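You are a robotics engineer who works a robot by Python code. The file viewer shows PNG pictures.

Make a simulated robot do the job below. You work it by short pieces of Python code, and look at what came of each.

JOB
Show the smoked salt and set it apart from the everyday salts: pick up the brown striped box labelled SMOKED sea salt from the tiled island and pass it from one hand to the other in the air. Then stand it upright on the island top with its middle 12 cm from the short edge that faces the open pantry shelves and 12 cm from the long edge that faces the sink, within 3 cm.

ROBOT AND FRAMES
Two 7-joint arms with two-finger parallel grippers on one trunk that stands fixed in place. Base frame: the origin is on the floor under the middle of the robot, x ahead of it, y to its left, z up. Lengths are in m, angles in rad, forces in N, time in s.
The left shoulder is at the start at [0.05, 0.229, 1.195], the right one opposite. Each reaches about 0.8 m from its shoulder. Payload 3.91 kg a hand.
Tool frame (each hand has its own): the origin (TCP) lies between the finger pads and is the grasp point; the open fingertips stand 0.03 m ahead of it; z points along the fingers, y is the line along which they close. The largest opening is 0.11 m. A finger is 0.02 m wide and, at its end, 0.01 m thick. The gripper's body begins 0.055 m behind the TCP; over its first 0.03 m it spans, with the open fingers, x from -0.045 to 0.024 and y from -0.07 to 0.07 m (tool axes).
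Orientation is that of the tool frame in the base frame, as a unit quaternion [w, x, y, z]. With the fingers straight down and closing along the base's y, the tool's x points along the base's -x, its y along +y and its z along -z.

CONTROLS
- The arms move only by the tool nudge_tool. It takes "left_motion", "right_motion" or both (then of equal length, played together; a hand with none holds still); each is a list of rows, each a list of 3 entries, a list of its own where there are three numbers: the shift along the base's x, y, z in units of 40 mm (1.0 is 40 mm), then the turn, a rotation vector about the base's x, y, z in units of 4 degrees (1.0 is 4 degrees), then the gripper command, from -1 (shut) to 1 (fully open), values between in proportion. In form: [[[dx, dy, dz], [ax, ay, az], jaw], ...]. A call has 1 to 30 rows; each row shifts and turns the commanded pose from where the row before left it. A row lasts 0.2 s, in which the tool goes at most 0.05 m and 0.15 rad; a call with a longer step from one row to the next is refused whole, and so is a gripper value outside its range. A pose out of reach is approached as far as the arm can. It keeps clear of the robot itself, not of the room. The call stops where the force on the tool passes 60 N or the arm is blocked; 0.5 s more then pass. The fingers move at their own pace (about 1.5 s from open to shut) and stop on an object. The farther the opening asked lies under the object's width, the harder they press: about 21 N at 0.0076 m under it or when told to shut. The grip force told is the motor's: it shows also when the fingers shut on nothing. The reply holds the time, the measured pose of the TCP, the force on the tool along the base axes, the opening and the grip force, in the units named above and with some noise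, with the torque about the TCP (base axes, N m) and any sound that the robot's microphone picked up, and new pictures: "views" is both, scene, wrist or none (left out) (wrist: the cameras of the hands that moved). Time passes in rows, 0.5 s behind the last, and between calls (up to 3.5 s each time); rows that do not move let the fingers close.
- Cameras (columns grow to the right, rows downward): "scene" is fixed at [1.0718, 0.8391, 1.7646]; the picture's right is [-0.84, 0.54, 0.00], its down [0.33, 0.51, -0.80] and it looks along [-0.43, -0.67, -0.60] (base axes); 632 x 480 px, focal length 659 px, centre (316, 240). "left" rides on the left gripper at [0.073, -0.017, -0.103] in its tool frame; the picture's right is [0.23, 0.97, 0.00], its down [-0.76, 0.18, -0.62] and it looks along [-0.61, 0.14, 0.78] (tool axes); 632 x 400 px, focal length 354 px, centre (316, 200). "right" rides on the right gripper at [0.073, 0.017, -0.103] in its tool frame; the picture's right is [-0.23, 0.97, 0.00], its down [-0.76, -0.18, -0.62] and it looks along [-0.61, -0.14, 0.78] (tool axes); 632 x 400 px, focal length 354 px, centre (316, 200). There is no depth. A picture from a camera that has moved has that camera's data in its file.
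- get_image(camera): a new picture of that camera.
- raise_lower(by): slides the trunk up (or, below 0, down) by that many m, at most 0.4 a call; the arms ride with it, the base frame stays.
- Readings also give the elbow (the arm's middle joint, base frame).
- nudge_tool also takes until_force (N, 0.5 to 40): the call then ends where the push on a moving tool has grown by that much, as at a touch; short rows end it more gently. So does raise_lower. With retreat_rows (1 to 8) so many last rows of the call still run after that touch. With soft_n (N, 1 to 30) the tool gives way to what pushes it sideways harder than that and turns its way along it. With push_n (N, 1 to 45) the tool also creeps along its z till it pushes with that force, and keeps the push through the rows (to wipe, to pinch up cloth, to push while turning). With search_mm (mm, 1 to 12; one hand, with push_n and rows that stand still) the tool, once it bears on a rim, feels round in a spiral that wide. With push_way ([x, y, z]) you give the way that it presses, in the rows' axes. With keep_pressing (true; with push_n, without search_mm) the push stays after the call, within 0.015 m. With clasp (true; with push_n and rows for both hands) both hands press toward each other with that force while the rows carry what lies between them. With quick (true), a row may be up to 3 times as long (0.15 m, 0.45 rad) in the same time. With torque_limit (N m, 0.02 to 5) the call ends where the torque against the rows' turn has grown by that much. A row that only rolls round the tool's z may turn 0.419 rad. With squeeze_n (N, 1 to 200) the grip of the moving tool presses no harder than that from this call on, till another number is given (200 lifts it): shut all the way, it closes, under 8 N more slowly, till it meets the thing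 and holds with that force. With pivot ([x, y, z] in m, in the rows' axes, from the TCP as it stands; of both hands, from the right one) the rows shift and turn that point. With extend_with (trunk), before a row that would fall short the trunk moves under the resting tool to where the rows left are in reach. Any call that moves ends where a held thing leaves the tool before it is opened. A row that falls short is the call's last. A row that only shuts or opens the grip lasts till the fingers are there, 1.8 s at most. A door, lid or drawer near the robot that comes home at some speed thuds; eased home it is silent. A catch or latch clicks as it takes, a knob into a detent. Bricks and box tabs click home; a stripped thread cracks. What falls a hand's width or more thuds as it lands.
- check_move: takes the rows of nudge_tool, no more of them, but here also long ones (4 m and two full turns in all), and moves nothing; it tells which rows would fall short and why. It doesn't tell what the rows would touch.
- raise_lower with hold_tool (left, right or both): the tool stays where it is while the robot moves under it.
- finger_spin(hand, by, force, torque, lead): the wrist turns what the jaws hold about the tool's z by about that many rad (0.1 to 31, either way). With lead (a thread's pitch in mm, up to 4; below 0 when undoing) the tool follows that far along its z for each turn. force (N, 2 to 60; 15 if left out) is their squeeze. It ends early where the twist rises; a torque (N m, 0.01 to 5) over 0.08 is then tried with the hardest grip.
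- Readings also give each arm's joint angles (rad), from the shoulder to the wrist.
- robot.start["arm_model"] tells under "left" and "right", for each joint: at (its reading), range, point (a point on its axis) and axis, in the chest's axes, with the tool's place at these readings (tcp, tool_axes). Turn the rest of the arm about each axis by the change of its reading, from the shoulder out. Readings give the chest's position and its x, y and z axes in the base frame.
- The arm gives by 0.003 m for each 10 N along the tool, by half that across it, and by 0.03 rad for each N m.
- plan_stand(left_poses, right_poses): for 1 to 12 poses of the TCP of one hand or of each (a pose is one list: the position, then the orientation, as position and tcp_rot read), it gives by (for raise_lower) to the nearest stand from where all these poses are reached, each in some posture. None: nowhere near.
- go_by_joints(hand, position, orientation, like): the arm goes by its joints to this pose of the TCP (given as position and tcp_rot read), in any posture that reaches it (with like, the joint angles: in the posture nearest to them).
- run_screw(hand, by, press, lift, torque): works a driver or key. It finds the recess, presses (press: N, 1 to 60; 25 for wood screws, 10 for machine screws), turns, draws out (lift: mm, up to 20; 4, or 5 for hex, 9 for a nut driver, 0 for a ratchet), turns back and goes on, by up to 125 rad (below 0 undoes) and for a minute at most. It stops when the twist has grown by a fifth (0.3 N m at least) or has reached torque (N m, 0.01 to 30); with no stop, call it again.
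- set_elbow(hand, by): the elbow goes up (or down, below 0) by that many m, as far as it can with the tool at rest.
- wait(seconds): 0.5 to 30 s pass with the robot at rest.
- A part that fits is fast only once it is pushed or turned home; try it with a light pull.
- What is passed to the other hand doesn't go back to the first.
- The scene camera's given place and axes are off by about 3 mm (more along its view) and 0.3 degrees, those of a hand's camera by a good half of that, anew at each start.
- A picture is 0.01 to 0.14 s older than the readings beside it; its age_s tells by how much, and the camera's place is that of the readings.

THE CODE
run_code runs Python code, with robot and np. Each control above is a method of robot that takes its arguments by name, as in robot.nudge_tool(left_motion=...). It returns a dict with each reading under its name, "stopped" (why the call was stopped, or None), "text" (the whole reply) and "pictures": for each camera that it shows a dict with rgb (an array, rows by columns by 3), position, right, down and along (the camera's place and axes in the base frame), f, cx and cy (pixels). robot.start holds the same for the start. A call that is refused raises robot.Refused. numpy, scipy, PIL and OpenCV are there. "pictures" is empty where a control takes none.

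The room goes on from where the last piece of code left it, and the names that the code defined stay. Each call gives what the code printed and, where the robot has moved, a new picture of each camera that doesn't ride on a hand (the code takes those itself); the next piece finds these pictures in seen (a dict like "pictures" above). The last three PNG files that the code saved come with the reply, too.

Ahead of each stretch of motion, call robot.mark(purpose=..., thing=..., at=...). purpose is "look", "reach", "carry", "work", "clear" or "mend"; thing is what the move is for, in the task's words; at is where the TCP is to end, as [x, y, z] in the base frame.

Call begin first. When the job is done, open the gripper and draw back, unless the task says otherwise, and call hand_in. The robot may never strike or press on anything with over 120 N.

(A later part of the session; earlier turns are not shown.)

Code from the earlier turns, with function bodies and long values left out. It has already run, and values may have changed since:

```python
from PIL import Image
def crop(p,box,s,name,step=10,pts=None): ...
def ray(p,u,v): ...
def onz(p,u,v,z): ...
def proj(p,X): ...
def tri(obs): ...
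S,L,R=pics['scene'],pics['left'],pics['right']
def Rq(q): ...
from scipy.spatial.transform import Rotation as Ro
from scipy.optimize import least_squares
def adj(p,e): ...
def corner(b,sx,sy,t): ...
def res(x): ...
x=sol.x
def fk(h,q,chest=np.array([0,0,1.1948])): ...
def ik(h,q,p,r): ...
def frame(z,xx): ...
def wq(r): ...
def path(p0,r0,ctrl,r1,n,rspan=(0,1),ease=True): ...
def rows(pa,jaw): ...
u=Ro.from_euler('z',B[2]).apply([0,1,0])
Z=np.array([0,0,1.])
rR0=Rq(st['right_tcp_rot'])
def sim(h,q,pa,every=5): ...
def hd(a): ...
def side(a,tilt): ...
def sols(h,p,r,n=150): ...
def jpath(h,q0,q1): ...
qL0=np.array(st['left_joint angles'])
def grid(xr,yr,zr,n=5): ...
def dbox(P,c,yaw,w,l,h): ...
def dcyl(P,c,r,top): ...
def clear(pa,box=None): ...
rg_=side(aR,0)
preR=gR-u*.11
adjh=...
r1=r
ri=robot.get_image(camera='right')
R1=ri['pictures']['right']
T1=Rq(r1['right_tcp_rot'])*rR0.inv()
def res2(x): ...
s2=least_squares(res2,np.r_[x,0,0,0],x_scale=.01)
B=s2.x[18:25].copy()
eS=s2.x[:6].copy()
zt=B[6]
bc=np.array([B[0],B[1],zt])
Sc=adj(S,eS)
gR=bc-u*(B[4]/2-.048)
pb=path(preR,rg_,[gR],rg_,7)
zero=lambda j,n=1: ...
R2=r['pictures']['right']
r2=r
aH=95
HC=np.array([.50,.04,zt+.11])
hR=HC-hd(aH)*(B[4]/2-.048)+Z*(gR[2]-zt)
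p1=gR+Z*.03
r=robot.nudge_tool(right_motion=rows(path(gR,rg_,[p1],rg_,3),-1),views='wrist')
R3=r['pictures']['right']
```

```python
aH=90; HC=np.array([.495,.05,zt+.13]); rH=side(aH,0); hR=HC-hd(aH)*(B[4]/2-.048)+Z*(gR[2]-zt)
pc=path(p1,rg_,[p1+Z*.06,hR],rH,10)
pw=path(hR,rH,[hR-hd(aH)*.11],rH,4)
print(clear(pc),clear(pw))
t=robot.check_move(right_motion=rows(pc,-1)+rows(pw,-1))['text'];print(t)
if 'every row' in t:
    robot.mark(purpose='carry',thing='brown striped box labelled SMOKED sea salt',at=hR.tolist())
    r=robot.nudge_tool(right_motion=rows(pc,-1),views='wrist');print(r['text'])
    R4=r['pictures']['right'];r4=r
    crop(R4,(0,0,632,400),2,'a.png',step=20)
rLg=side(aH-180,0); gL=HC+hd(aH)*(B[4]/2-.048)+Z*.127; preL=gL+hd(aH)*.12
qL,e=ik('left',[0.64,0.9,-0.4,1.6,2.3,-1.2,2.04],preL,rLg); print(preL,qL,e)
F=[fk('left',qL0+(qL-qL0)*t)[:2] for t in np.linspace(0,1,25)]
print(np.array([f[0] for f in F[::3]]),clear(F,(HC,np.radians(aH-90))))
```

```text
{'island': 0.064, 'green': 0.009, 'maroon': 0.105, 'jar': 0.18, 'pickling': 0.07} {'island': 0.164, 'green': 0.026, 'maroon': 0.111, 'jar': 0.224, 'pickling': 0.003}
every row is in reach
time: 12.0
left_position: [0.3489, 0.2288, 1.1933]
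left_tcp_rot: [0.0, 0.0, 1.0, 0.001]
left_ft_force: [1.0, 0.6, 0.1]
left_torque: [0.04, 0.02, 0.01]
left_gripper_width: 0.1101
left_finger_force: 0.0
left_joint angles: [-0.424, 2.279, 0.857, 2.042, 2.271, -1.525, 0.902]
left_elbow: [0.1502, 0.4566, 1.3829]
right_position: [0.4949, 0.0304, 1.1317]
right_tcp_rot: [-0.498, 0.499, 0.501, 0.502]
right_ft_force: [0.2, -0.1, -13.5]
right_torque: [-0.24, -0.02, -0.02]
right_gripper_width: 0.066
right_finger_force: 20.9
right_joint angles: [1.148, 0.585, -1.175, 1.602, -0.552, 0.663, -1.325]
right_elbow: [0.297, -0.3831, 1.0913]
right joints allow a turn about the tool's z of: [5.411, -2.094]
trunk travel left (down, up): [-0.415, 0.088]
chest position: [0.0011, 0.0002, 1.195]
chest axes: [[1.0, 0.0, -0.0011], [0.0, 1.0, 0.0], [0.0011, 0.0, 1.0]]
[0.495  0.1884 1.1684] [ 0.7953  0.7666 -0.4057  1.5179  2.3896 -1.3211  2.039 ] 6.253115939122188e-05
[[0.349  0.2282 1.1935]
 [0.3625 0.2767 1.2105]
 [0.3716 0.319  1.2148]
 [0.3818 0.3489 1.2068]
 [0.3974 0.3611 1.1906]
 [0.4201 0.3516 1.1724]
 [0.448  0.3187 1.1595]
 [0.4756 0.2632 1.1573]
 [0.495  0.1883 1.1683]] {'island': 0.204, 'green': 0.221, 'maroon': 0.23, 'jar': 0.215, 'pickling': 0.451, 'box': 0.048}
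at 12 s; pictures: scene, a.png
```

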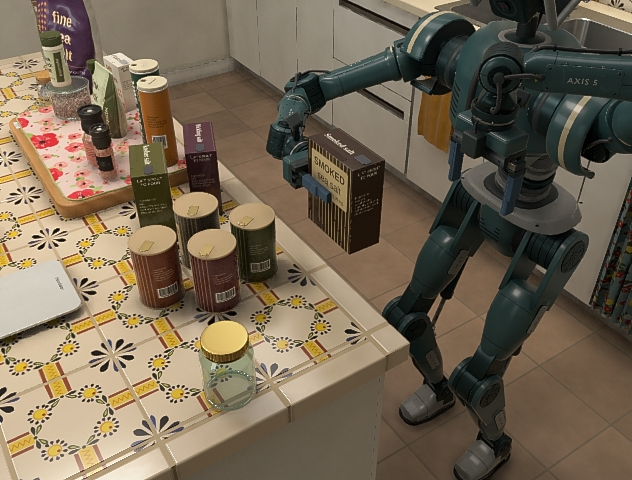

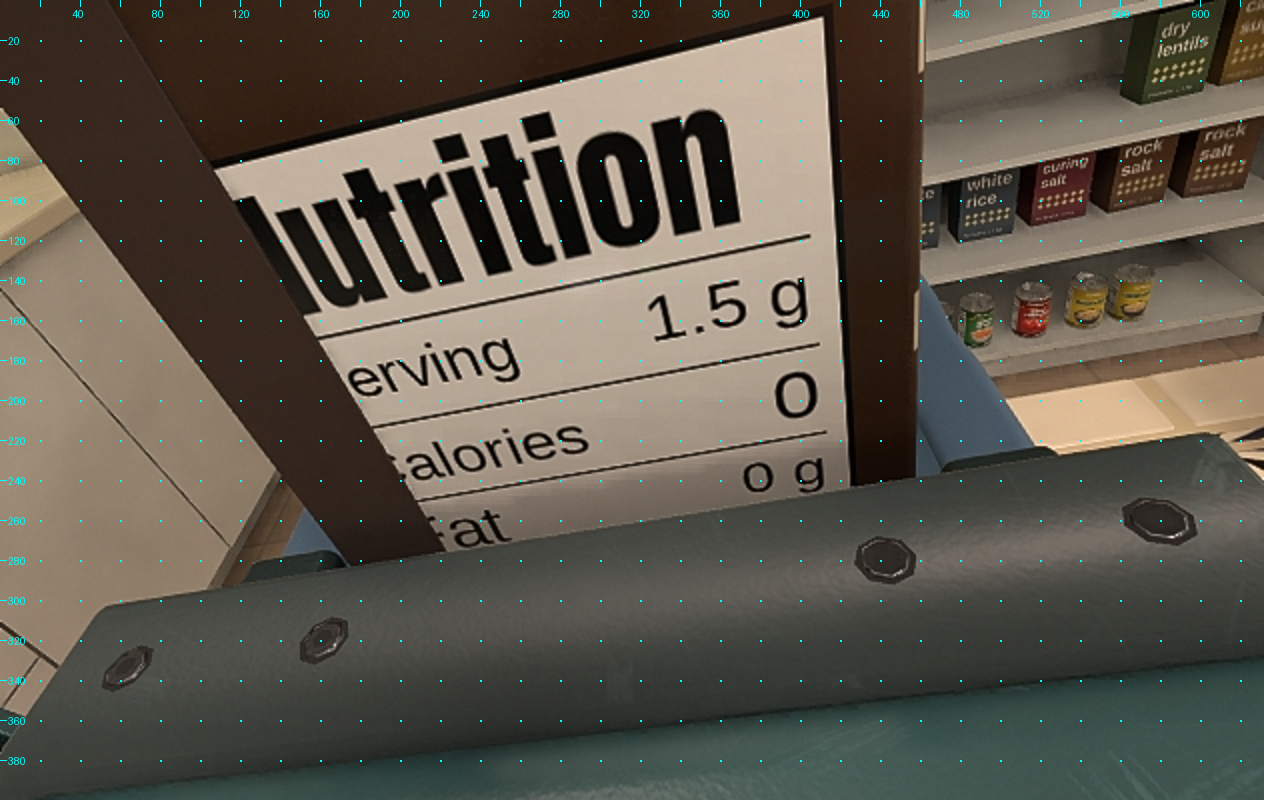

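```python
robot.mark(purpose='reach',thing='brown striped box labelled SMOKED sea salt',at=gL.tolist())
r=robot.go_by_joints(hand='left',position=preL.tolist(),orientation=[float(v) for v in wq(rLg)],like=qL.tolist());print(r['text']);r5=r
L1=robot.get_image(camera='left')['pictures']['left']
# box pose from right hand
Tg=Rq(r2['right_tcp_rot']); pg=np.array(r2['right_position'])
def cornerH(rd,sx,sy,t): return np.array(rd['right_position'])+(Rq(rd['right_tcp_rot'])*Tg.inv()).apply(corner(B,sx,sy,t)-pg)
p=adjh(L1,'left',r)
crop(p,(0,0,632,400),2,'a.png',step=20,pts=[proj(p,cornerH(r,sx,1,t)) for sx in(-1,1) for t in np.linspace(0,1,9)])
S1=adj(robot.get_image(camera='scene')['pictures']['scene'],eS)
crop(S1,(260,90,520,290),4,'b.png',pts=[proj(S1,cornerH(r,sx,sy,t)) for sx in(-1,1) for sy in(-1,1) for t in(0,1)])
print(cornerH(r,0,0,0),cornerH(r,0,1,.75))
```

```text
time: 17.7
left_position: [0.4942, 0.1881, 1.1682]
left_tcp_rot: [0.501, 0.501, -0.498, 0.499]
left_ft_force: [0.1, -0.2, -0.6]
left_torque: [0.0, -0.01, 0.01]
left_gripper_width: 0.1101
left_finger_force: 0.0
left_joint angles: [1.665, 1.063, -1.787, 1.524, 0.117, 1.122, -1.714]
left_elbow: [0.2151, 0.4875, 1.2055]
right_position: [0.495, 0.0308, 1.1313]
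right_tcp_rot: [-0.497, 0.499, 0.501, 0.503]
right_ft_force: [-0.2, -0.3, -14.3]
right_torque: [-0.29, -0.03, -0.01]
right_gripper_width: 0.066
right_finger_force: 21.0
right_joint angles: [1.147, 0.583, -1.173, 1.602, -0.553, 0.661, -1.325]
right_elbow: [0.2975, -0.3839, 1.0923]
trunk travel left (down, up): [-0.415, 0.088]
chest position: [0.0011, 0.0003, 1.1951]
chest axes: [[1.0, 0.0, -0.0011], [0.0, 1.0, -0.0002], [0.0011, 0.0002, 1.0]]
[0.4953 0.0491 1.0443] [0.4951 0.1153 1.172 ]
at 18 s; pictures: scene, a.png, b.png
```

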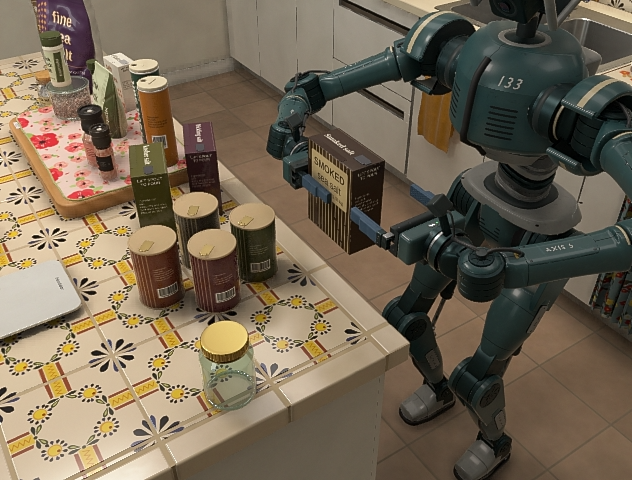

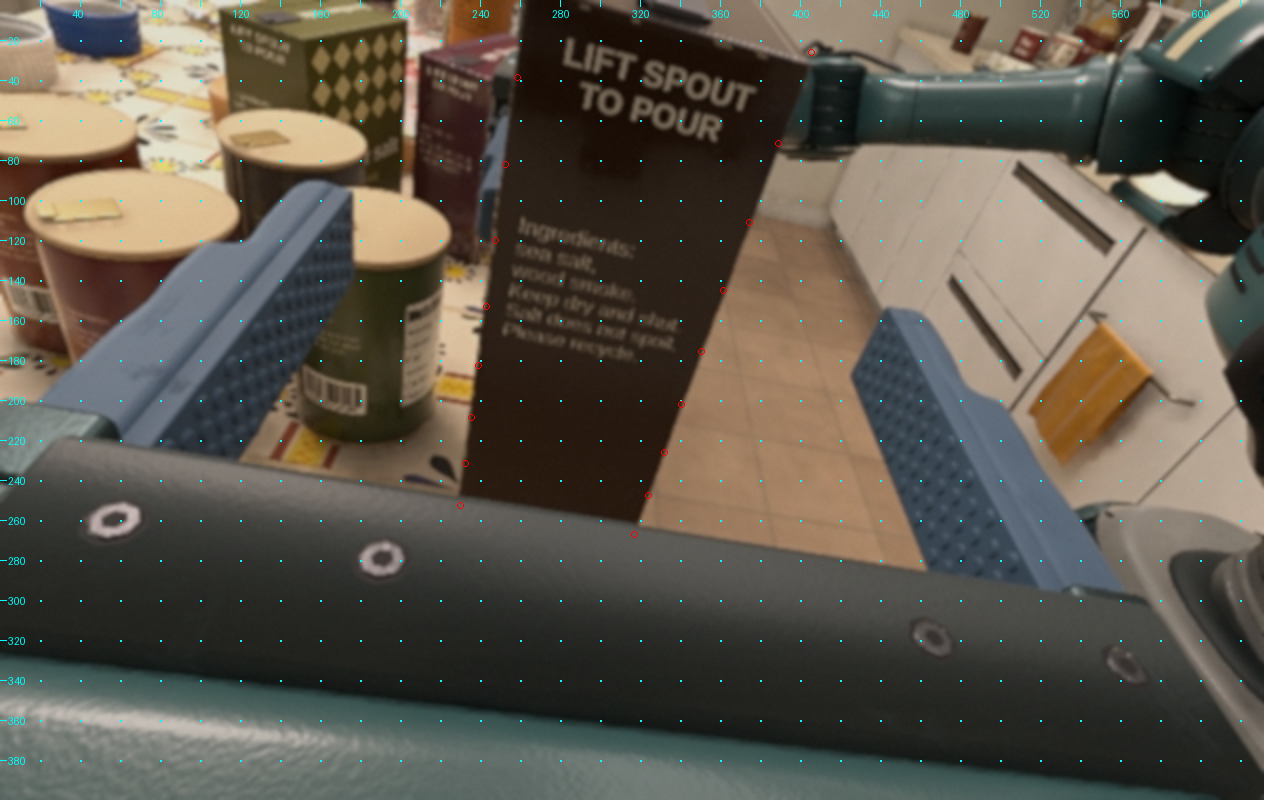

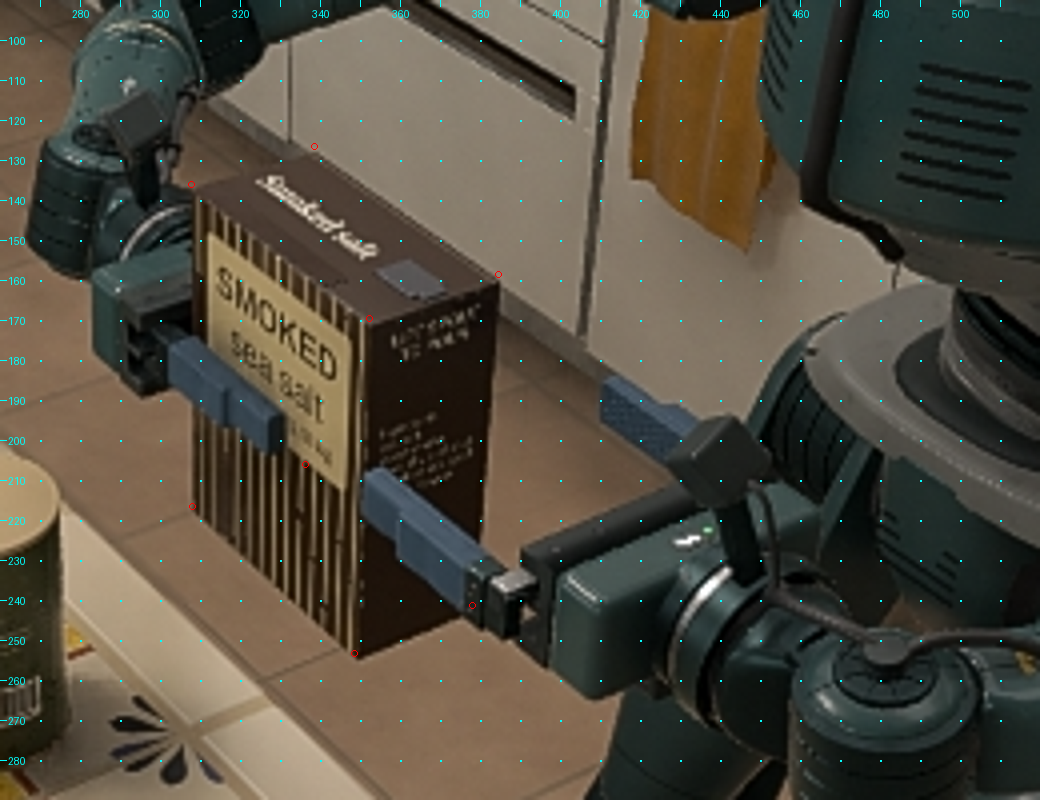

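```python
gL=np.array([.4955,.068,1.1684])
pin=path(preL,rLg,[gL],rLg,7)
TG=np.array([.602,.128]); aP=-65; rP=side(aP,0); pP=np.r_[TG,zt+.127]-hd(aP)*.0185
ppl=path(gL,rLg,[pP+Z*.11,pP],rP,8); pout=path(pP,rP,[pP-hd(aP)*.12,pP-hd(aP)*.17+Z*.05],rP,5)
t=robot.check_move(left_motion=rows(pin,1)+zero(-1))['text'];print(t)
print(robot.check_move(left_motion=rows(path(preL,rLg,[ppl[3][0]],ppl[3][1],4),1)+rows(ppl[3:],1)+rows(pout,1))['text'])
if 'every row' in t:
    robot.mark(purpose='reach',thing='brown striped box labelled SMOKED sea salt',at=gL.tolist())
    r=robot.nudge_tool(left_motion=rows(pin,1)+zero(-1),views='both');print(r['text']);r6=r
    L2=r['pictures']['left'];crop(L2,(0,0,632,400),2,'a.png',step=20)
    S2=adj(r['pictures']['scene'],eS)
    crop(S2,(260,90,520,290),4,'b.png',pts=[proj(S2,cornerH(r,sx,sy,t)) for sx in(-1,1) for sy in(-1,1) for t in(0,1)])
```

```text
every row is in reach
every row is in reach
time: 20.9
left_position: [0.4961, 0.0678, 1.1691]
left_tcp_rot: [0.503, 0.5, -0.498, 0.499]
left_ft_force: [-1.5, 0.3, -0.2]
left_torque: [-0.06, 0.13, 0.01]
left_gripper_width: 0.0659
left_finger_force: 20.7
left_joint angles: [1.641, 0.859, -1.744, 1.634, 0.159, 0.813, -1.738]
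left_elbow: [0.2639, 0.4499, 1.2051]
right_position: [0.4954, 0.0324, 1.1319]
right_tcp_rot: [-0.499, 0.502, 0.499, 0.501]
right_ft_force: [1.4, -0.5, -13.7]
right_torque: [-0.22, -0.11, 0.01]
right_gripper_width: 0.066
right_finger_force: 20.7
right_joint angles: [1.15, 0.583, -1.175, 1.6, -0.552, 0.661, -1.316]
right_elbow: [0.2988, -0.3865, 1.0934]
left joints allow a turn about the tool's z of: [2.094, -5.236]
trunk travel left (down, up): [-0.415, 0.088]
chest position: [0.001, 0.0014, 1.1942]
chest axes: [[1.0, 0.0, -0.0011], [0.0, 1.0, -0.0001], [0.0011, 0.0001, 1.0]]
at 21 s; pictures: scene, a.png, b.png
```

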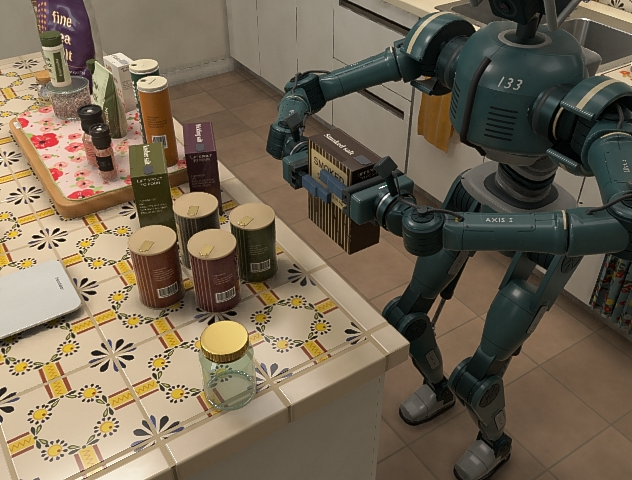

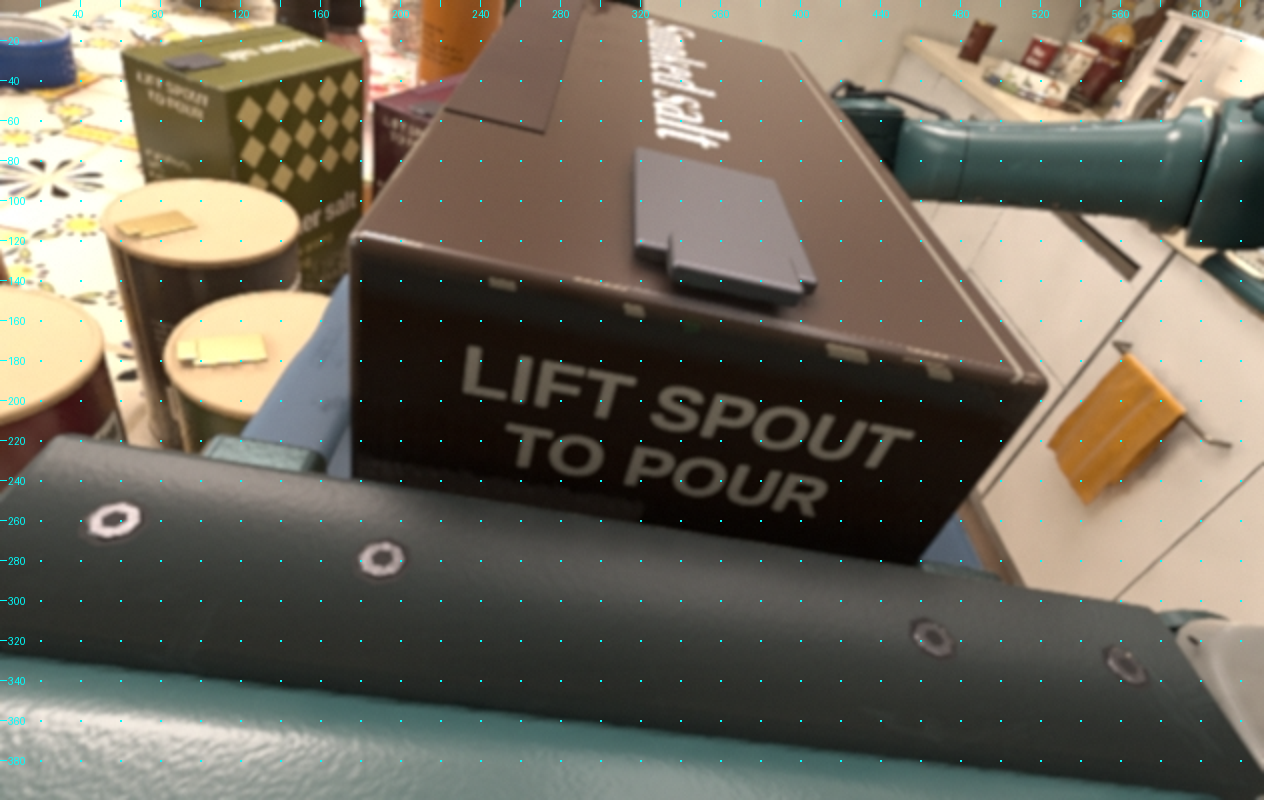

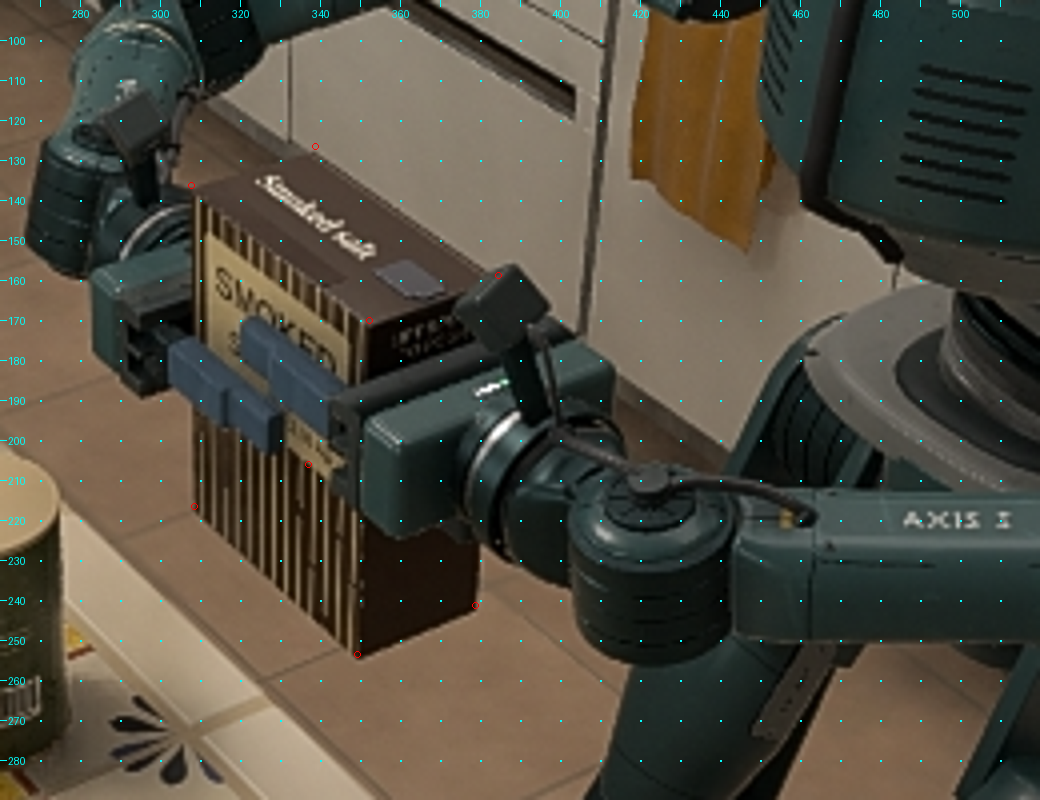

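```python
endR=np.array([.465,-.10,1.145])
pw=path(hR,rH,[hR+[0,-.06,0],hR+[0,-.10,0],endR],side(80,0),8,rspan=(.4,1))
c=clear(pw,(HC,0));print(c,clear(pw[2:],(HC,0)))
t=robot.check_move(right_motion=zero(1)+rows(pw,1))['text'];print(t)
if 'every row' in t and c['pickling']>.015:
    robot.mark(purpose='clear',thing='brown striped box labelled SMOKED sea salt',at=endR.tolist())
    r=robot.nudge_tool(right_motion=zero(1)+rows(pw,1),views='both');print(r['text']);r7=r
    R5=r['pictures']['right'];crop(R5,(0,0,632,400),2,'c.png',step=20)
    L3=robot.get_image(camera='left')['pictures']['left'];crop(L3,(0,0,632,400),2,'a.png',step=20)
    S3=adj(r['pictures']['scene'],eS)
    crop(S3,(260,90,520,290),4,'b.png',pts=[proj(S3,cornerH(r6,sx,sy,t)) for sx in(-1,1) for sy in(-1,1) for t in(0,1)])
```

```text
{'island': 0.164, 'green': 0.026, 'maroon': 0.111, 'jar': 0.224, 'pickling': 0.024, 'box': 0.007} {'island': 0.164, 'green': 0.027, 'maroon': 0.115, 'jar': 0.24, 'pickling': 0.024, 'box': 0.02}
every row is in reach
time: 24.6
left_position: [0.4966, 0.0678, 1.1673]
left_tcp_rot: [-0.5, -0.501, 0.502, -0.497]
left_ft_force: [0.0, 0.3, -6.7]
left_torque: [0.27, 0.02, 0.0]
left_gripper_width: 0.0659
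left_finger_force: 21.0
left_joint angles: [1.639, 0.859, -1.749, 1.635, 0.15, 0.812, -1.742]
left_elbow: [0.2685, 0.4499, 1.2077]
right_position: [0.4653, -0.1004, 1.1451]
right_tcp_rot: [-0.454, 0.542, 0.455, 0.541]
right_ft_force: [0.0, 0.0, 0.1]
right_torque: [0.01, 0.02, -0.02]
right_gripper_width: 0.1099
right_finger_force: 0.1
right_joint angles: [1.021, 1.016, -1.037, 1.892, -0.443, 0.627, -1.335]
right_elbow: [0.2071, -0.4854, 1.1106]
right joints allow a turn about the tool's z of: [5.411, -2.094]
trunk travel left (down, up): [-0.415, 0.088]
chest position: [0.0003, -0.0, 1.1943]
chest axes: [[1.0, 0.0, -0.0012], [0.0, 1.0, -0.0001], [0.0012, 0.0001, 1.0]]
at 25 s; pictures: scene, c.png, a.png, b.png
```

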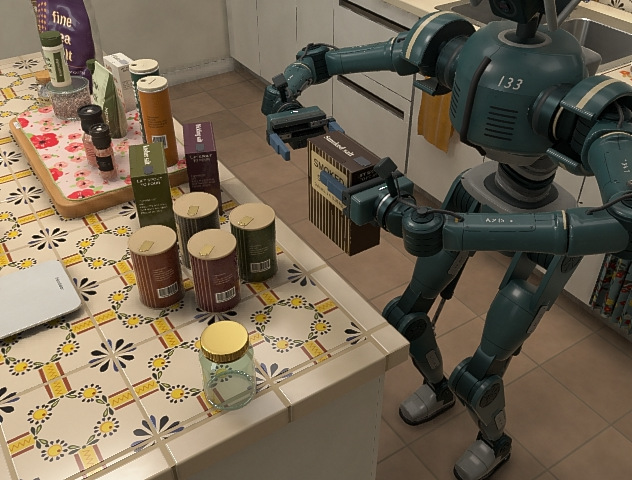

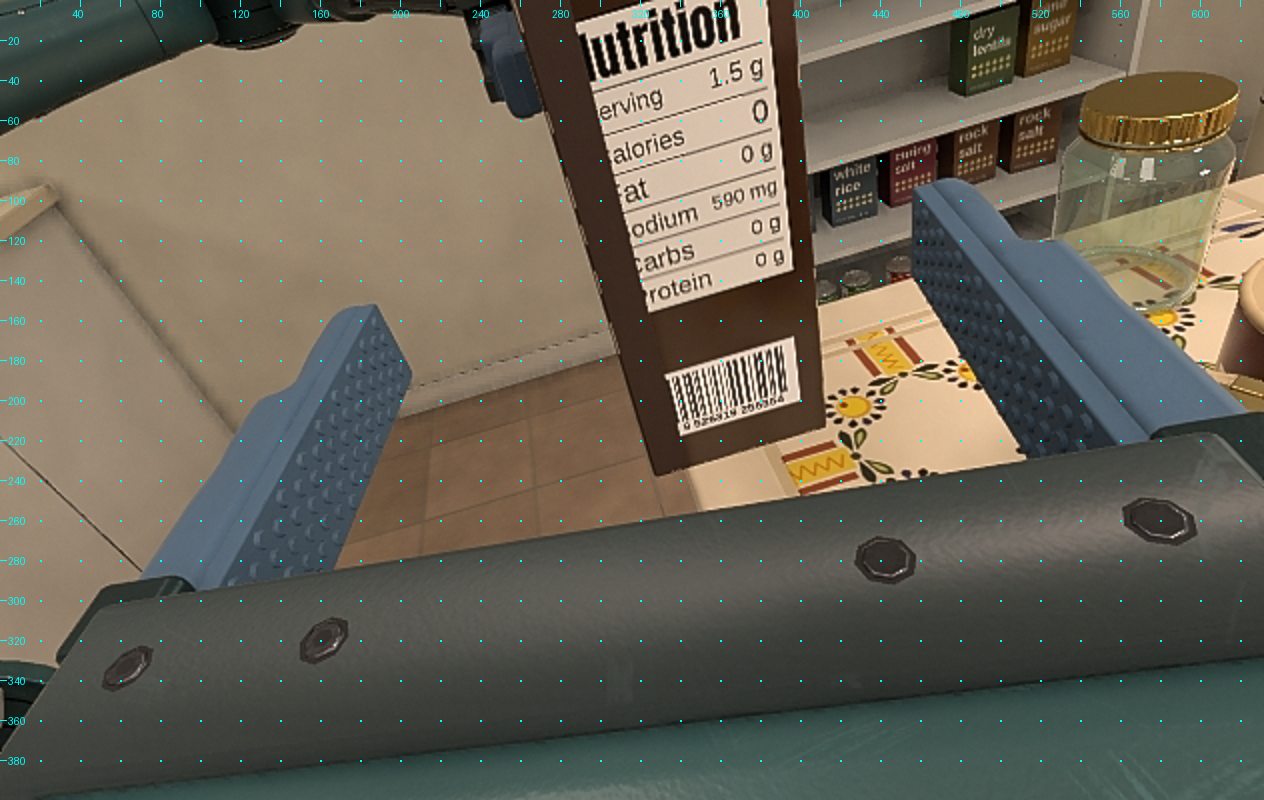

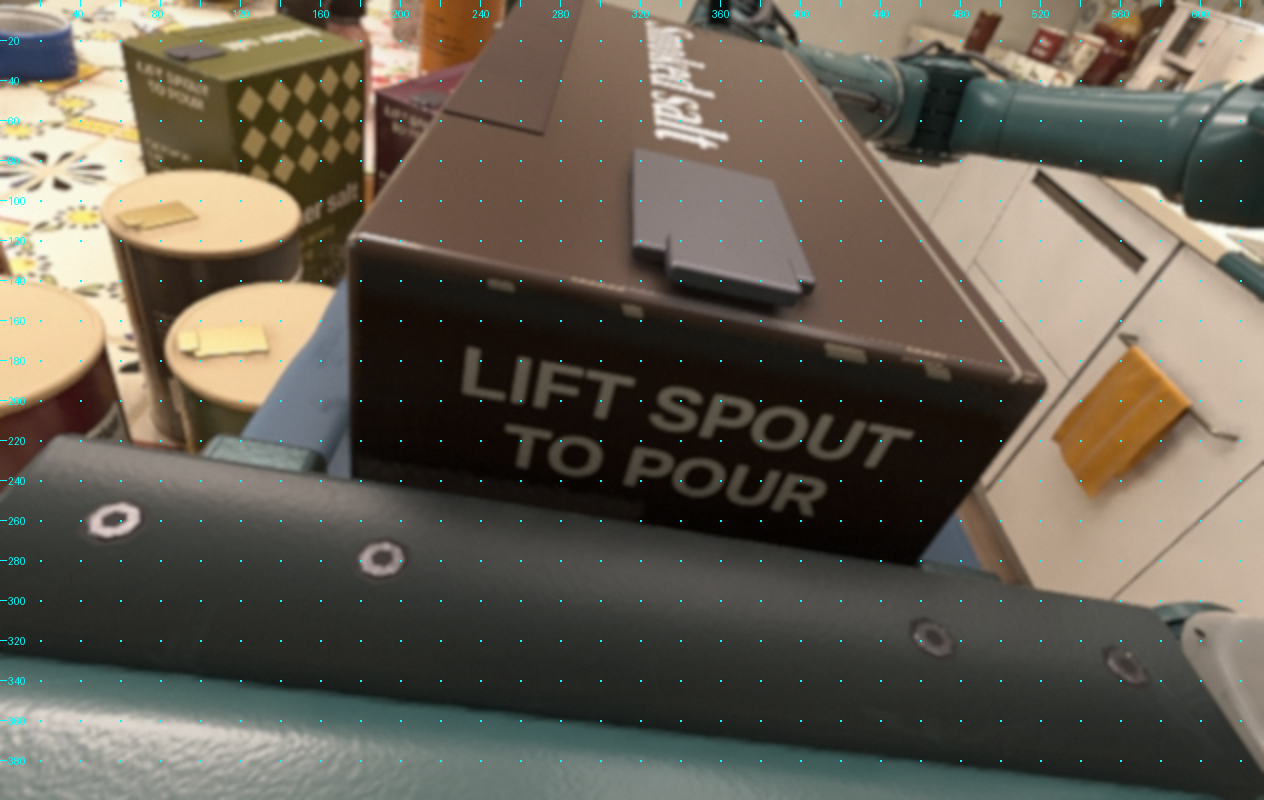

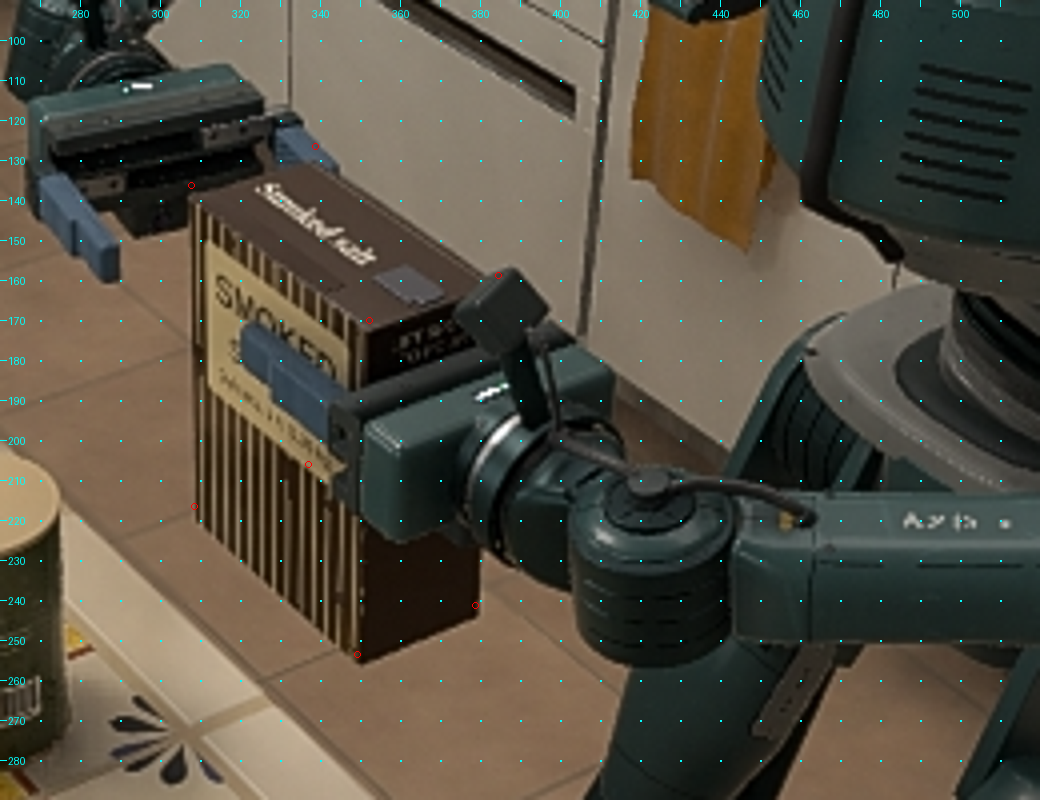

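```python
def fitbox(obs,c0,yaw0):
    def rs(v):
        Rb=Ro.from_rotvec(v[3:])*Ro.from_euler('z',yaw0)
        return np.concatenate([(proj(p,v[:3]+Rb.apply([sx*.0655/2,sy*B[4]/2,t*B[5]]))-[a,b])/w for p,w,sx,sy,t,a,b in obs])
    s=least_squares(rs,np.r_[c0,0,0,0]);return s.x[:3],Ro.from_rotvec(s.x[3:])*Ro.from_euler('z',yaw0),s.fun
R5c=adjh(R5,'right',r7);L3c=adjh(L3,'left',r7)
c,Rb,f=fitbox([(S3,1,1,-1,1,307.5,139.5),(S3,1,1,1,1,351.5,172.5),(S3,1,1,1,0,349.8,256),(S3,1,-1,1,0,379.5,244),(S3,1,1,-1,0,308.5,220),(R5c,3,-1,-1,0,327,237.5),(R5c,3,1,-1,0,412.5,213),(L3c,6,1,1,1,174,117),(L3c,6,-1,1,1,523,191),(L3c,3,-1,-1,1,394,25)],HC,0)
print(c,np.degrees(Rb.as_rotvec()),np.round(f,1))
Tl=Rq(r7['left_tcp_rot']); print('hand err deg',np.degrees((Tl*rLg.inv()).as_rotvec()))
off=Tl.inv().apply(c-np.array(r7['left_position'])); print('bottom centre in tool',off)
print('edges',[onz(Sc,a,b,zt) for a,b in[(260,200),(409.5,343),(321,389),(176,463)]])
TG=np.array([.602,.128]); aP=-70; rP=side(aP,0); pP=np.r_[TG,zt]-rP.apply(off); pA=pP+Z*.012
ppl=path(gL,rLg,[gL+[.05,.05,0],pA+Z*.07,pA],rP,13,rspan=(0,.8)); print(pP,clear(ppl))
print(robot.check_move(left_motion=rows(ppl,-1)+[[[0,0,-.5],[0,0,0],-1]])['text'])
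```

```text
[0.4952 0.052  1.0393] [0.5843 0.686  0.0465] [-0.8  0.5 -0.   0.7 -0.2  0.4 -0.1 -0.4  0.2  0.   0.1 -0.1  0.5 -0.2
  0.   0.2  0.3 -0.7  1.2  0.2]
hand err deg [ 0.3438  0.1146 -0.2292]
bottom centre in tool [-0.1279  0.0011  0.0166]
edges [array([ 0.4845, -0.2923,  0.9114]), array([0.4846, 0.2472, 0.9114]), array([0.6729, 0.2482, 0.9114]), array([0.9288, 0.2473, 0.9114])]
[0.5974 0.144  1.0393] {'island': 0.085, 'green': 0.133, 'maroon': 0.136, 'jar': 0.085, 'pickling': 0.334}
every row is in reach
at 25 s; pictures: scene
```

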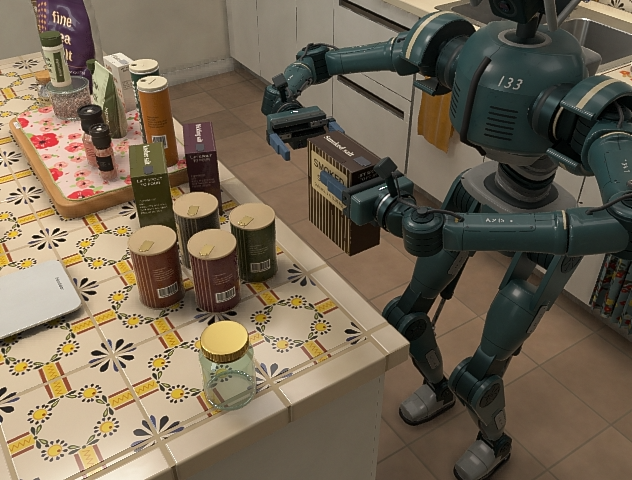

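```python
TG=np.array([.6025,.128]); pP=np.r_[TG,zt]-rP.apply([-.128,.0005,.017]); pA=pP+Z*.012
ppl=path(gL,rLg,[gL+[.05,.05,0],pA+Z*.07,pA],rP,14,rspan=(0,.8))
robot.mark(purpose='carry',thing='brown striped box labelled SMOKED sea salt',at=pP.tolist())
r=robot.nudge_tool(left_motion=rows(ppl,-1));print(r['text'])
if r['stopped'] is None and r['left_gripper_width']>.06:
    r=robot.nudge_tool(left_motion=[[[0,0,-d/.04],[0,0,0],-1] for d in(.004,.004,.002,.002,.0015,.0015,.0015,.0015,.001)],until_force=9,views='both');print(r['text']);r8=r
    crop(r['pictures']['left'],(0,0,632,400),2,'a.png',step=20)
    crop(r['pictures']['scene'],(220,200,480,400),4,'b.png')
    crop(robot.get_image(camera='right')['pictures']['right'],(0,0,632,400),2,'c.png',step=20)
```

```text
time: 27.8
left_position: [0.5982, 0.1461, 1.0494]
left_tcp_rot: [0.403, 0.581, -0.406, 0.578]
left_ft_force: [0.3, 0.4, -8.1]
left_torque: [0.23, 0.08, -0.01]
left_gripper_width: 0.0659
left_finger_force: 21.0
left_joint angles: [1.361, 0.817, -1.705, 1.295, 0.267, 0.775, -2.026]
left_elbow: [0.2717, 0.4412, 1.1458]
right_position: [0.4653, -0.1005, 1.1454]
right_tcp_rot: [-0.454, 0.543, 0.455, 0.541]
right_ft_force: [-0.1, 0.2, 1.2]
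right_torque: [-0.02, 0.01, 0.03]
right_gripper_width: 0.1099
right_finger_force: 0.0
right_joint angles: [1.021, 1.018, -1.037, 1.894, -0.443, 0.627, -1.333]
right_elbow: [0.2075, -0.4845, 1.1109]
left joints allow a turn about the tool's z of: [1.571, -5.411]
trunk travel left (down, up): [-0.415, 0.088]
chest position: [0.0007, 0.0002, 1.1941]
chest axes: [[1.0, 0.0, -0.0016], [0.0, 1.0, -0.0003], [0.0016, 0.0003, 1.0]]
time: 29.7
left_position: [0.5967, 0.1453, 1.0387]
left_tcp_rot: [0.407, 0.577, -0.404, 0.581]
left_ft_force: [1.7, 4.1, 6.2]
left_torque: [0.5, 0.51, -0.46]
left_gripper_width: 0.0659
left_finger_force: 20.9
left_joint angles: [1.323, 0.801, -1.686, 1.262, 0.272, 0.798, -2.049]
left_elbow: [0.2743, 0.438, 1.137]
right_position: [0.4653, -0.0994, 1.1454]
right_tcp_rot: [-0.453, 0.543, 0.455, 0.542]
right_ft_force: [0.0, -0.2, 0.2]
right_torque: [-0.01, 0.02, 0.01]
right_gripper_width: 0.1099
right_finger_force: 0.1
right_joint angles: [1.019, 1.018, -1.037, 1.894, -0.443, 0.627, -1.335]
right_elbow: [0.2075, -0.4845, 1.1109]
left joints allow a turn about the tool's z of: [1.571, -5.411]
trunk travel left (down, up): [-0.415, 0.088]
chest position: [-0.0005, -0.001, 1.1942]
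chest axes: [[1.0, 0.0, 0.0003], [0.0, 1.0, -0.0004], [-0.0003, 0.0004, 1.0]]
at 30 s; pictures: scene, a.png, b.png, c.png
```

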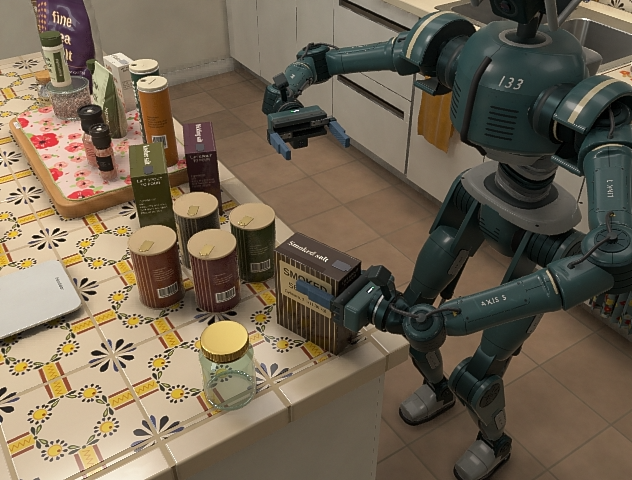

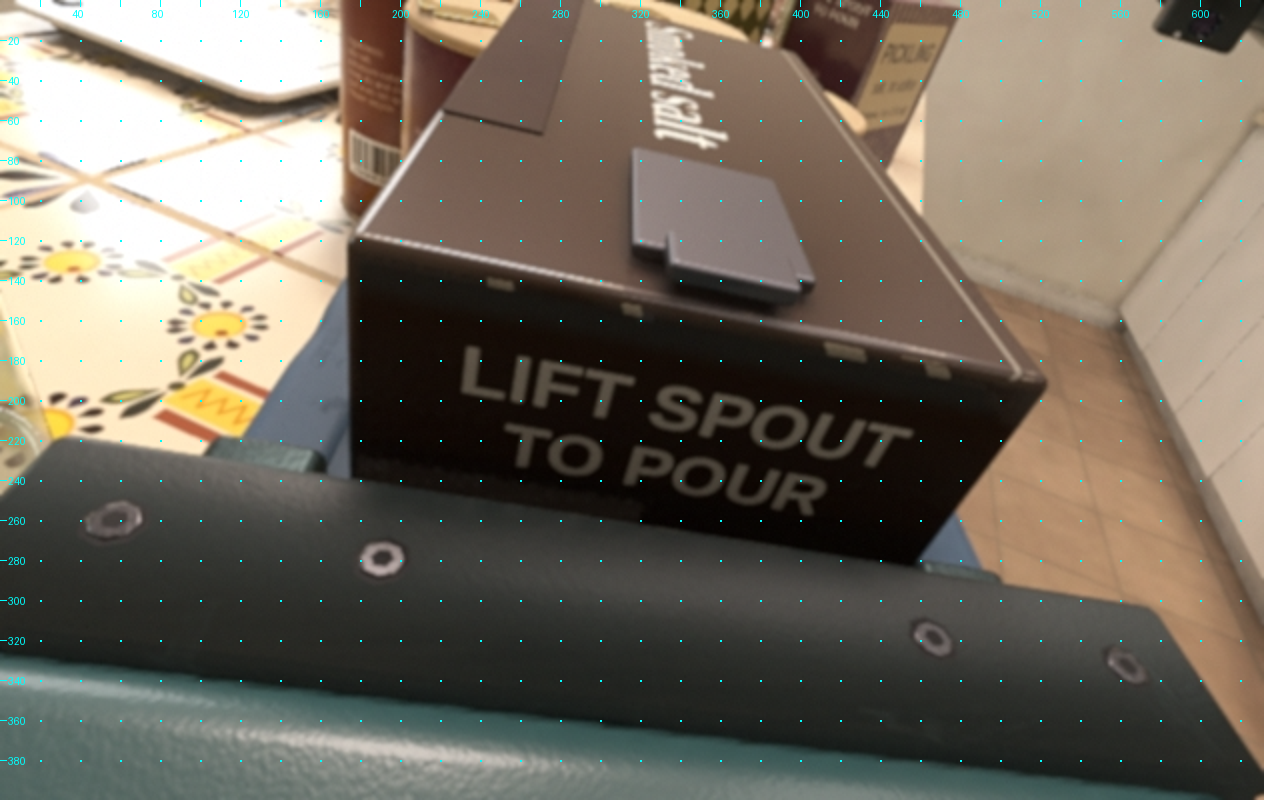

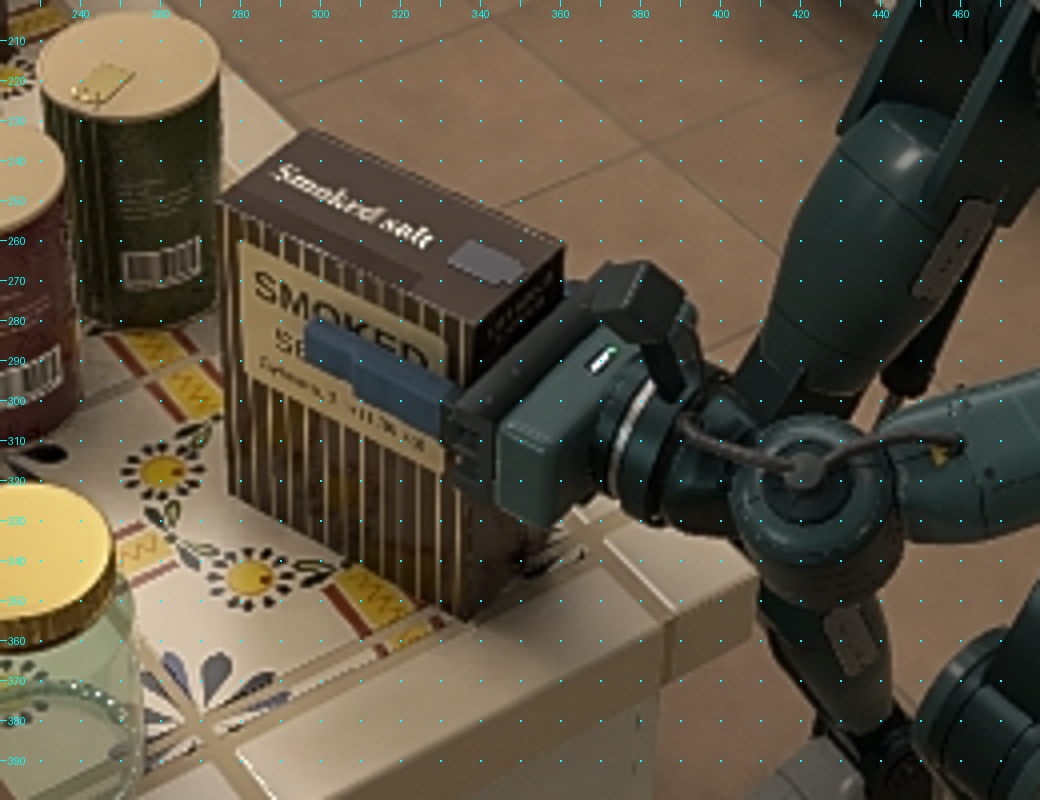

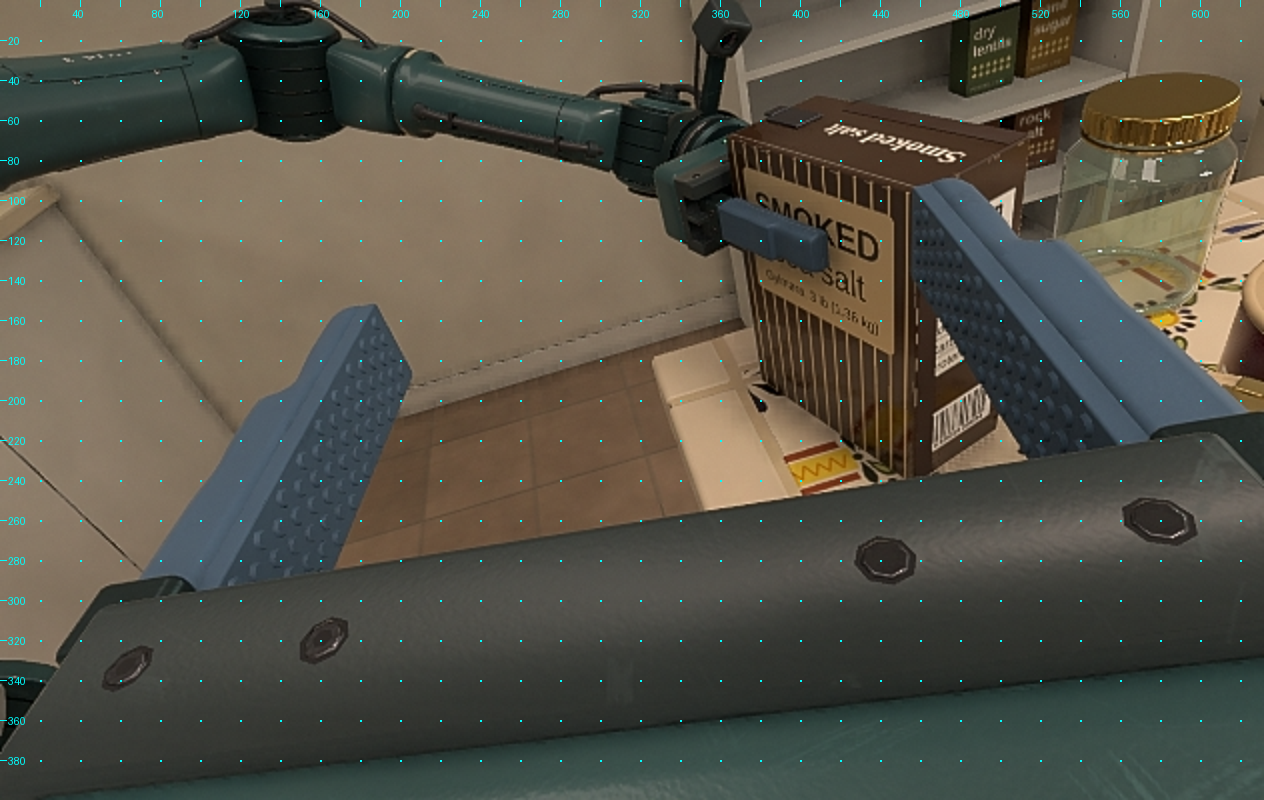

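```python
print(r8['stopped'])
c,Rb,f=fitbox([(Sc,1,1,-1,1,274.5,250),(Sc,1,-1,-1,1,297,231.5),(Sc,1,-1,1,1,361.3,261),(Sc,1,1,1,1,339,281),(Sc,1,1,-1,0,277,323),(Sc,1,1,1,0,337.5,355.5)],np.r_[TG,zt],np.radians(20))
print(c,np.degrees(Rb.as_rotvec()),np.round(f,1))
pn=np.array(r8['left_position']); endL=pn-hd(aP)*.16+[-.04,0,.06]
pout=path(pn,rP,[pn-hd(aP)*.07,pn-hd(aP)*.14+Z*.01,endL],rP,9)
print(endL,clear(pout,(np.r_[TG,zt],np.radians(20))),clear(pout[2:],(np.r_[TG,zt],np.radians(20))))
t=robot.check_move(left_motion=zero(1)+rows(pout,1))['text'];print(t)
if 'every row' in t and np.linalg.norm(c[:2]-TG)<.012:
    robot.mark(purpose='clear',thing='brown striped box labelled SMOKED sea salt',at=endL.tolist())
    r=robot.nudge_tool(left_motion=zero(1)+rows(pout,1),views='both');print(r['text']);r9=r
    crop(r['pictures']['left'],(0,0,632,400),2,'a.png',step=20)
    crop(r['pictures']['scene'],(220,200,480,400),4,'b.png')
    d=np.abs(r['pictures']['scene']['rgb'].astype(int)-S['rgb'].astype(int)).clip(0,85)*3
    Image.fromarray(d.astype(np.uint8)).resize((1264,960)).save('c.png')
```

```text
None
[0.6001 0.1252 0.9084] [-0.1077  0.0658 20.7049] [-0.6  0.4  0.6  0.1  0.4 -0.8  0.1  0.3  0.2  0.2 -0.7 -0.3]
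[0.502  0.2957 1.0987] {'island': 0.072, 'green': 0.137, 'maroon': 0.138, 'jar': 0.085, 'pickling': 0.381, 'box': 0.007} {'island': 0.073, 'green': 0.173, 'maroon': 0.174, 'jar': 0.095, 'pickling': 0.416, 'box': 0.022}
every row is in reach
time: 33.8
left_position: [0.5034, 0.293, 1.0916]
left_tcp_rot: [0.406, 0.579, -0.406, 0.58]
left_ft_force: [0.0, -0.3, 0.3]
left_torque: [0.01, -0.01, 0.0]
left_gripper_width: 0.1099
left_finger_force: 0.0
left_joint angles: [1.433, 1.29, -1.719, 1.524, 0.161, 1.007, -1.909]
left_elbow: [0.1519, 0.5205, 1.1792]
right_position: [0.4656, -0.0997, 1.1456]
right_tcp_rot: [-0.454, 0.542, 0.455, 0.542]
right_ft_force: [-0.1, -0.1, -0.1]
right_torque: [0.02, -0.02, -0.03]
right_gripper_width: 0.1099
right_finger_force: 0.1
right_joint angles: [1.021, 1.018, -1.037, 1.894, -0.443, 0.627, -1.333]
right_elbow: [0.2075, -0.4845, 1.1109]
left joints allow a turn about the tool's z of: [1.222, -5.061]
trunk travel left (down, up): [-0.414, 0.089]
chest position: [-0.0002, -0.0013, 1.194]
chest axes: [[1.0, 0.0, 0.0], [0.0, 1.0, 0.0], [0.0, 0.0, 1.0]]
at 34 s; pictures: scene, a.png, b.png, c.png
```

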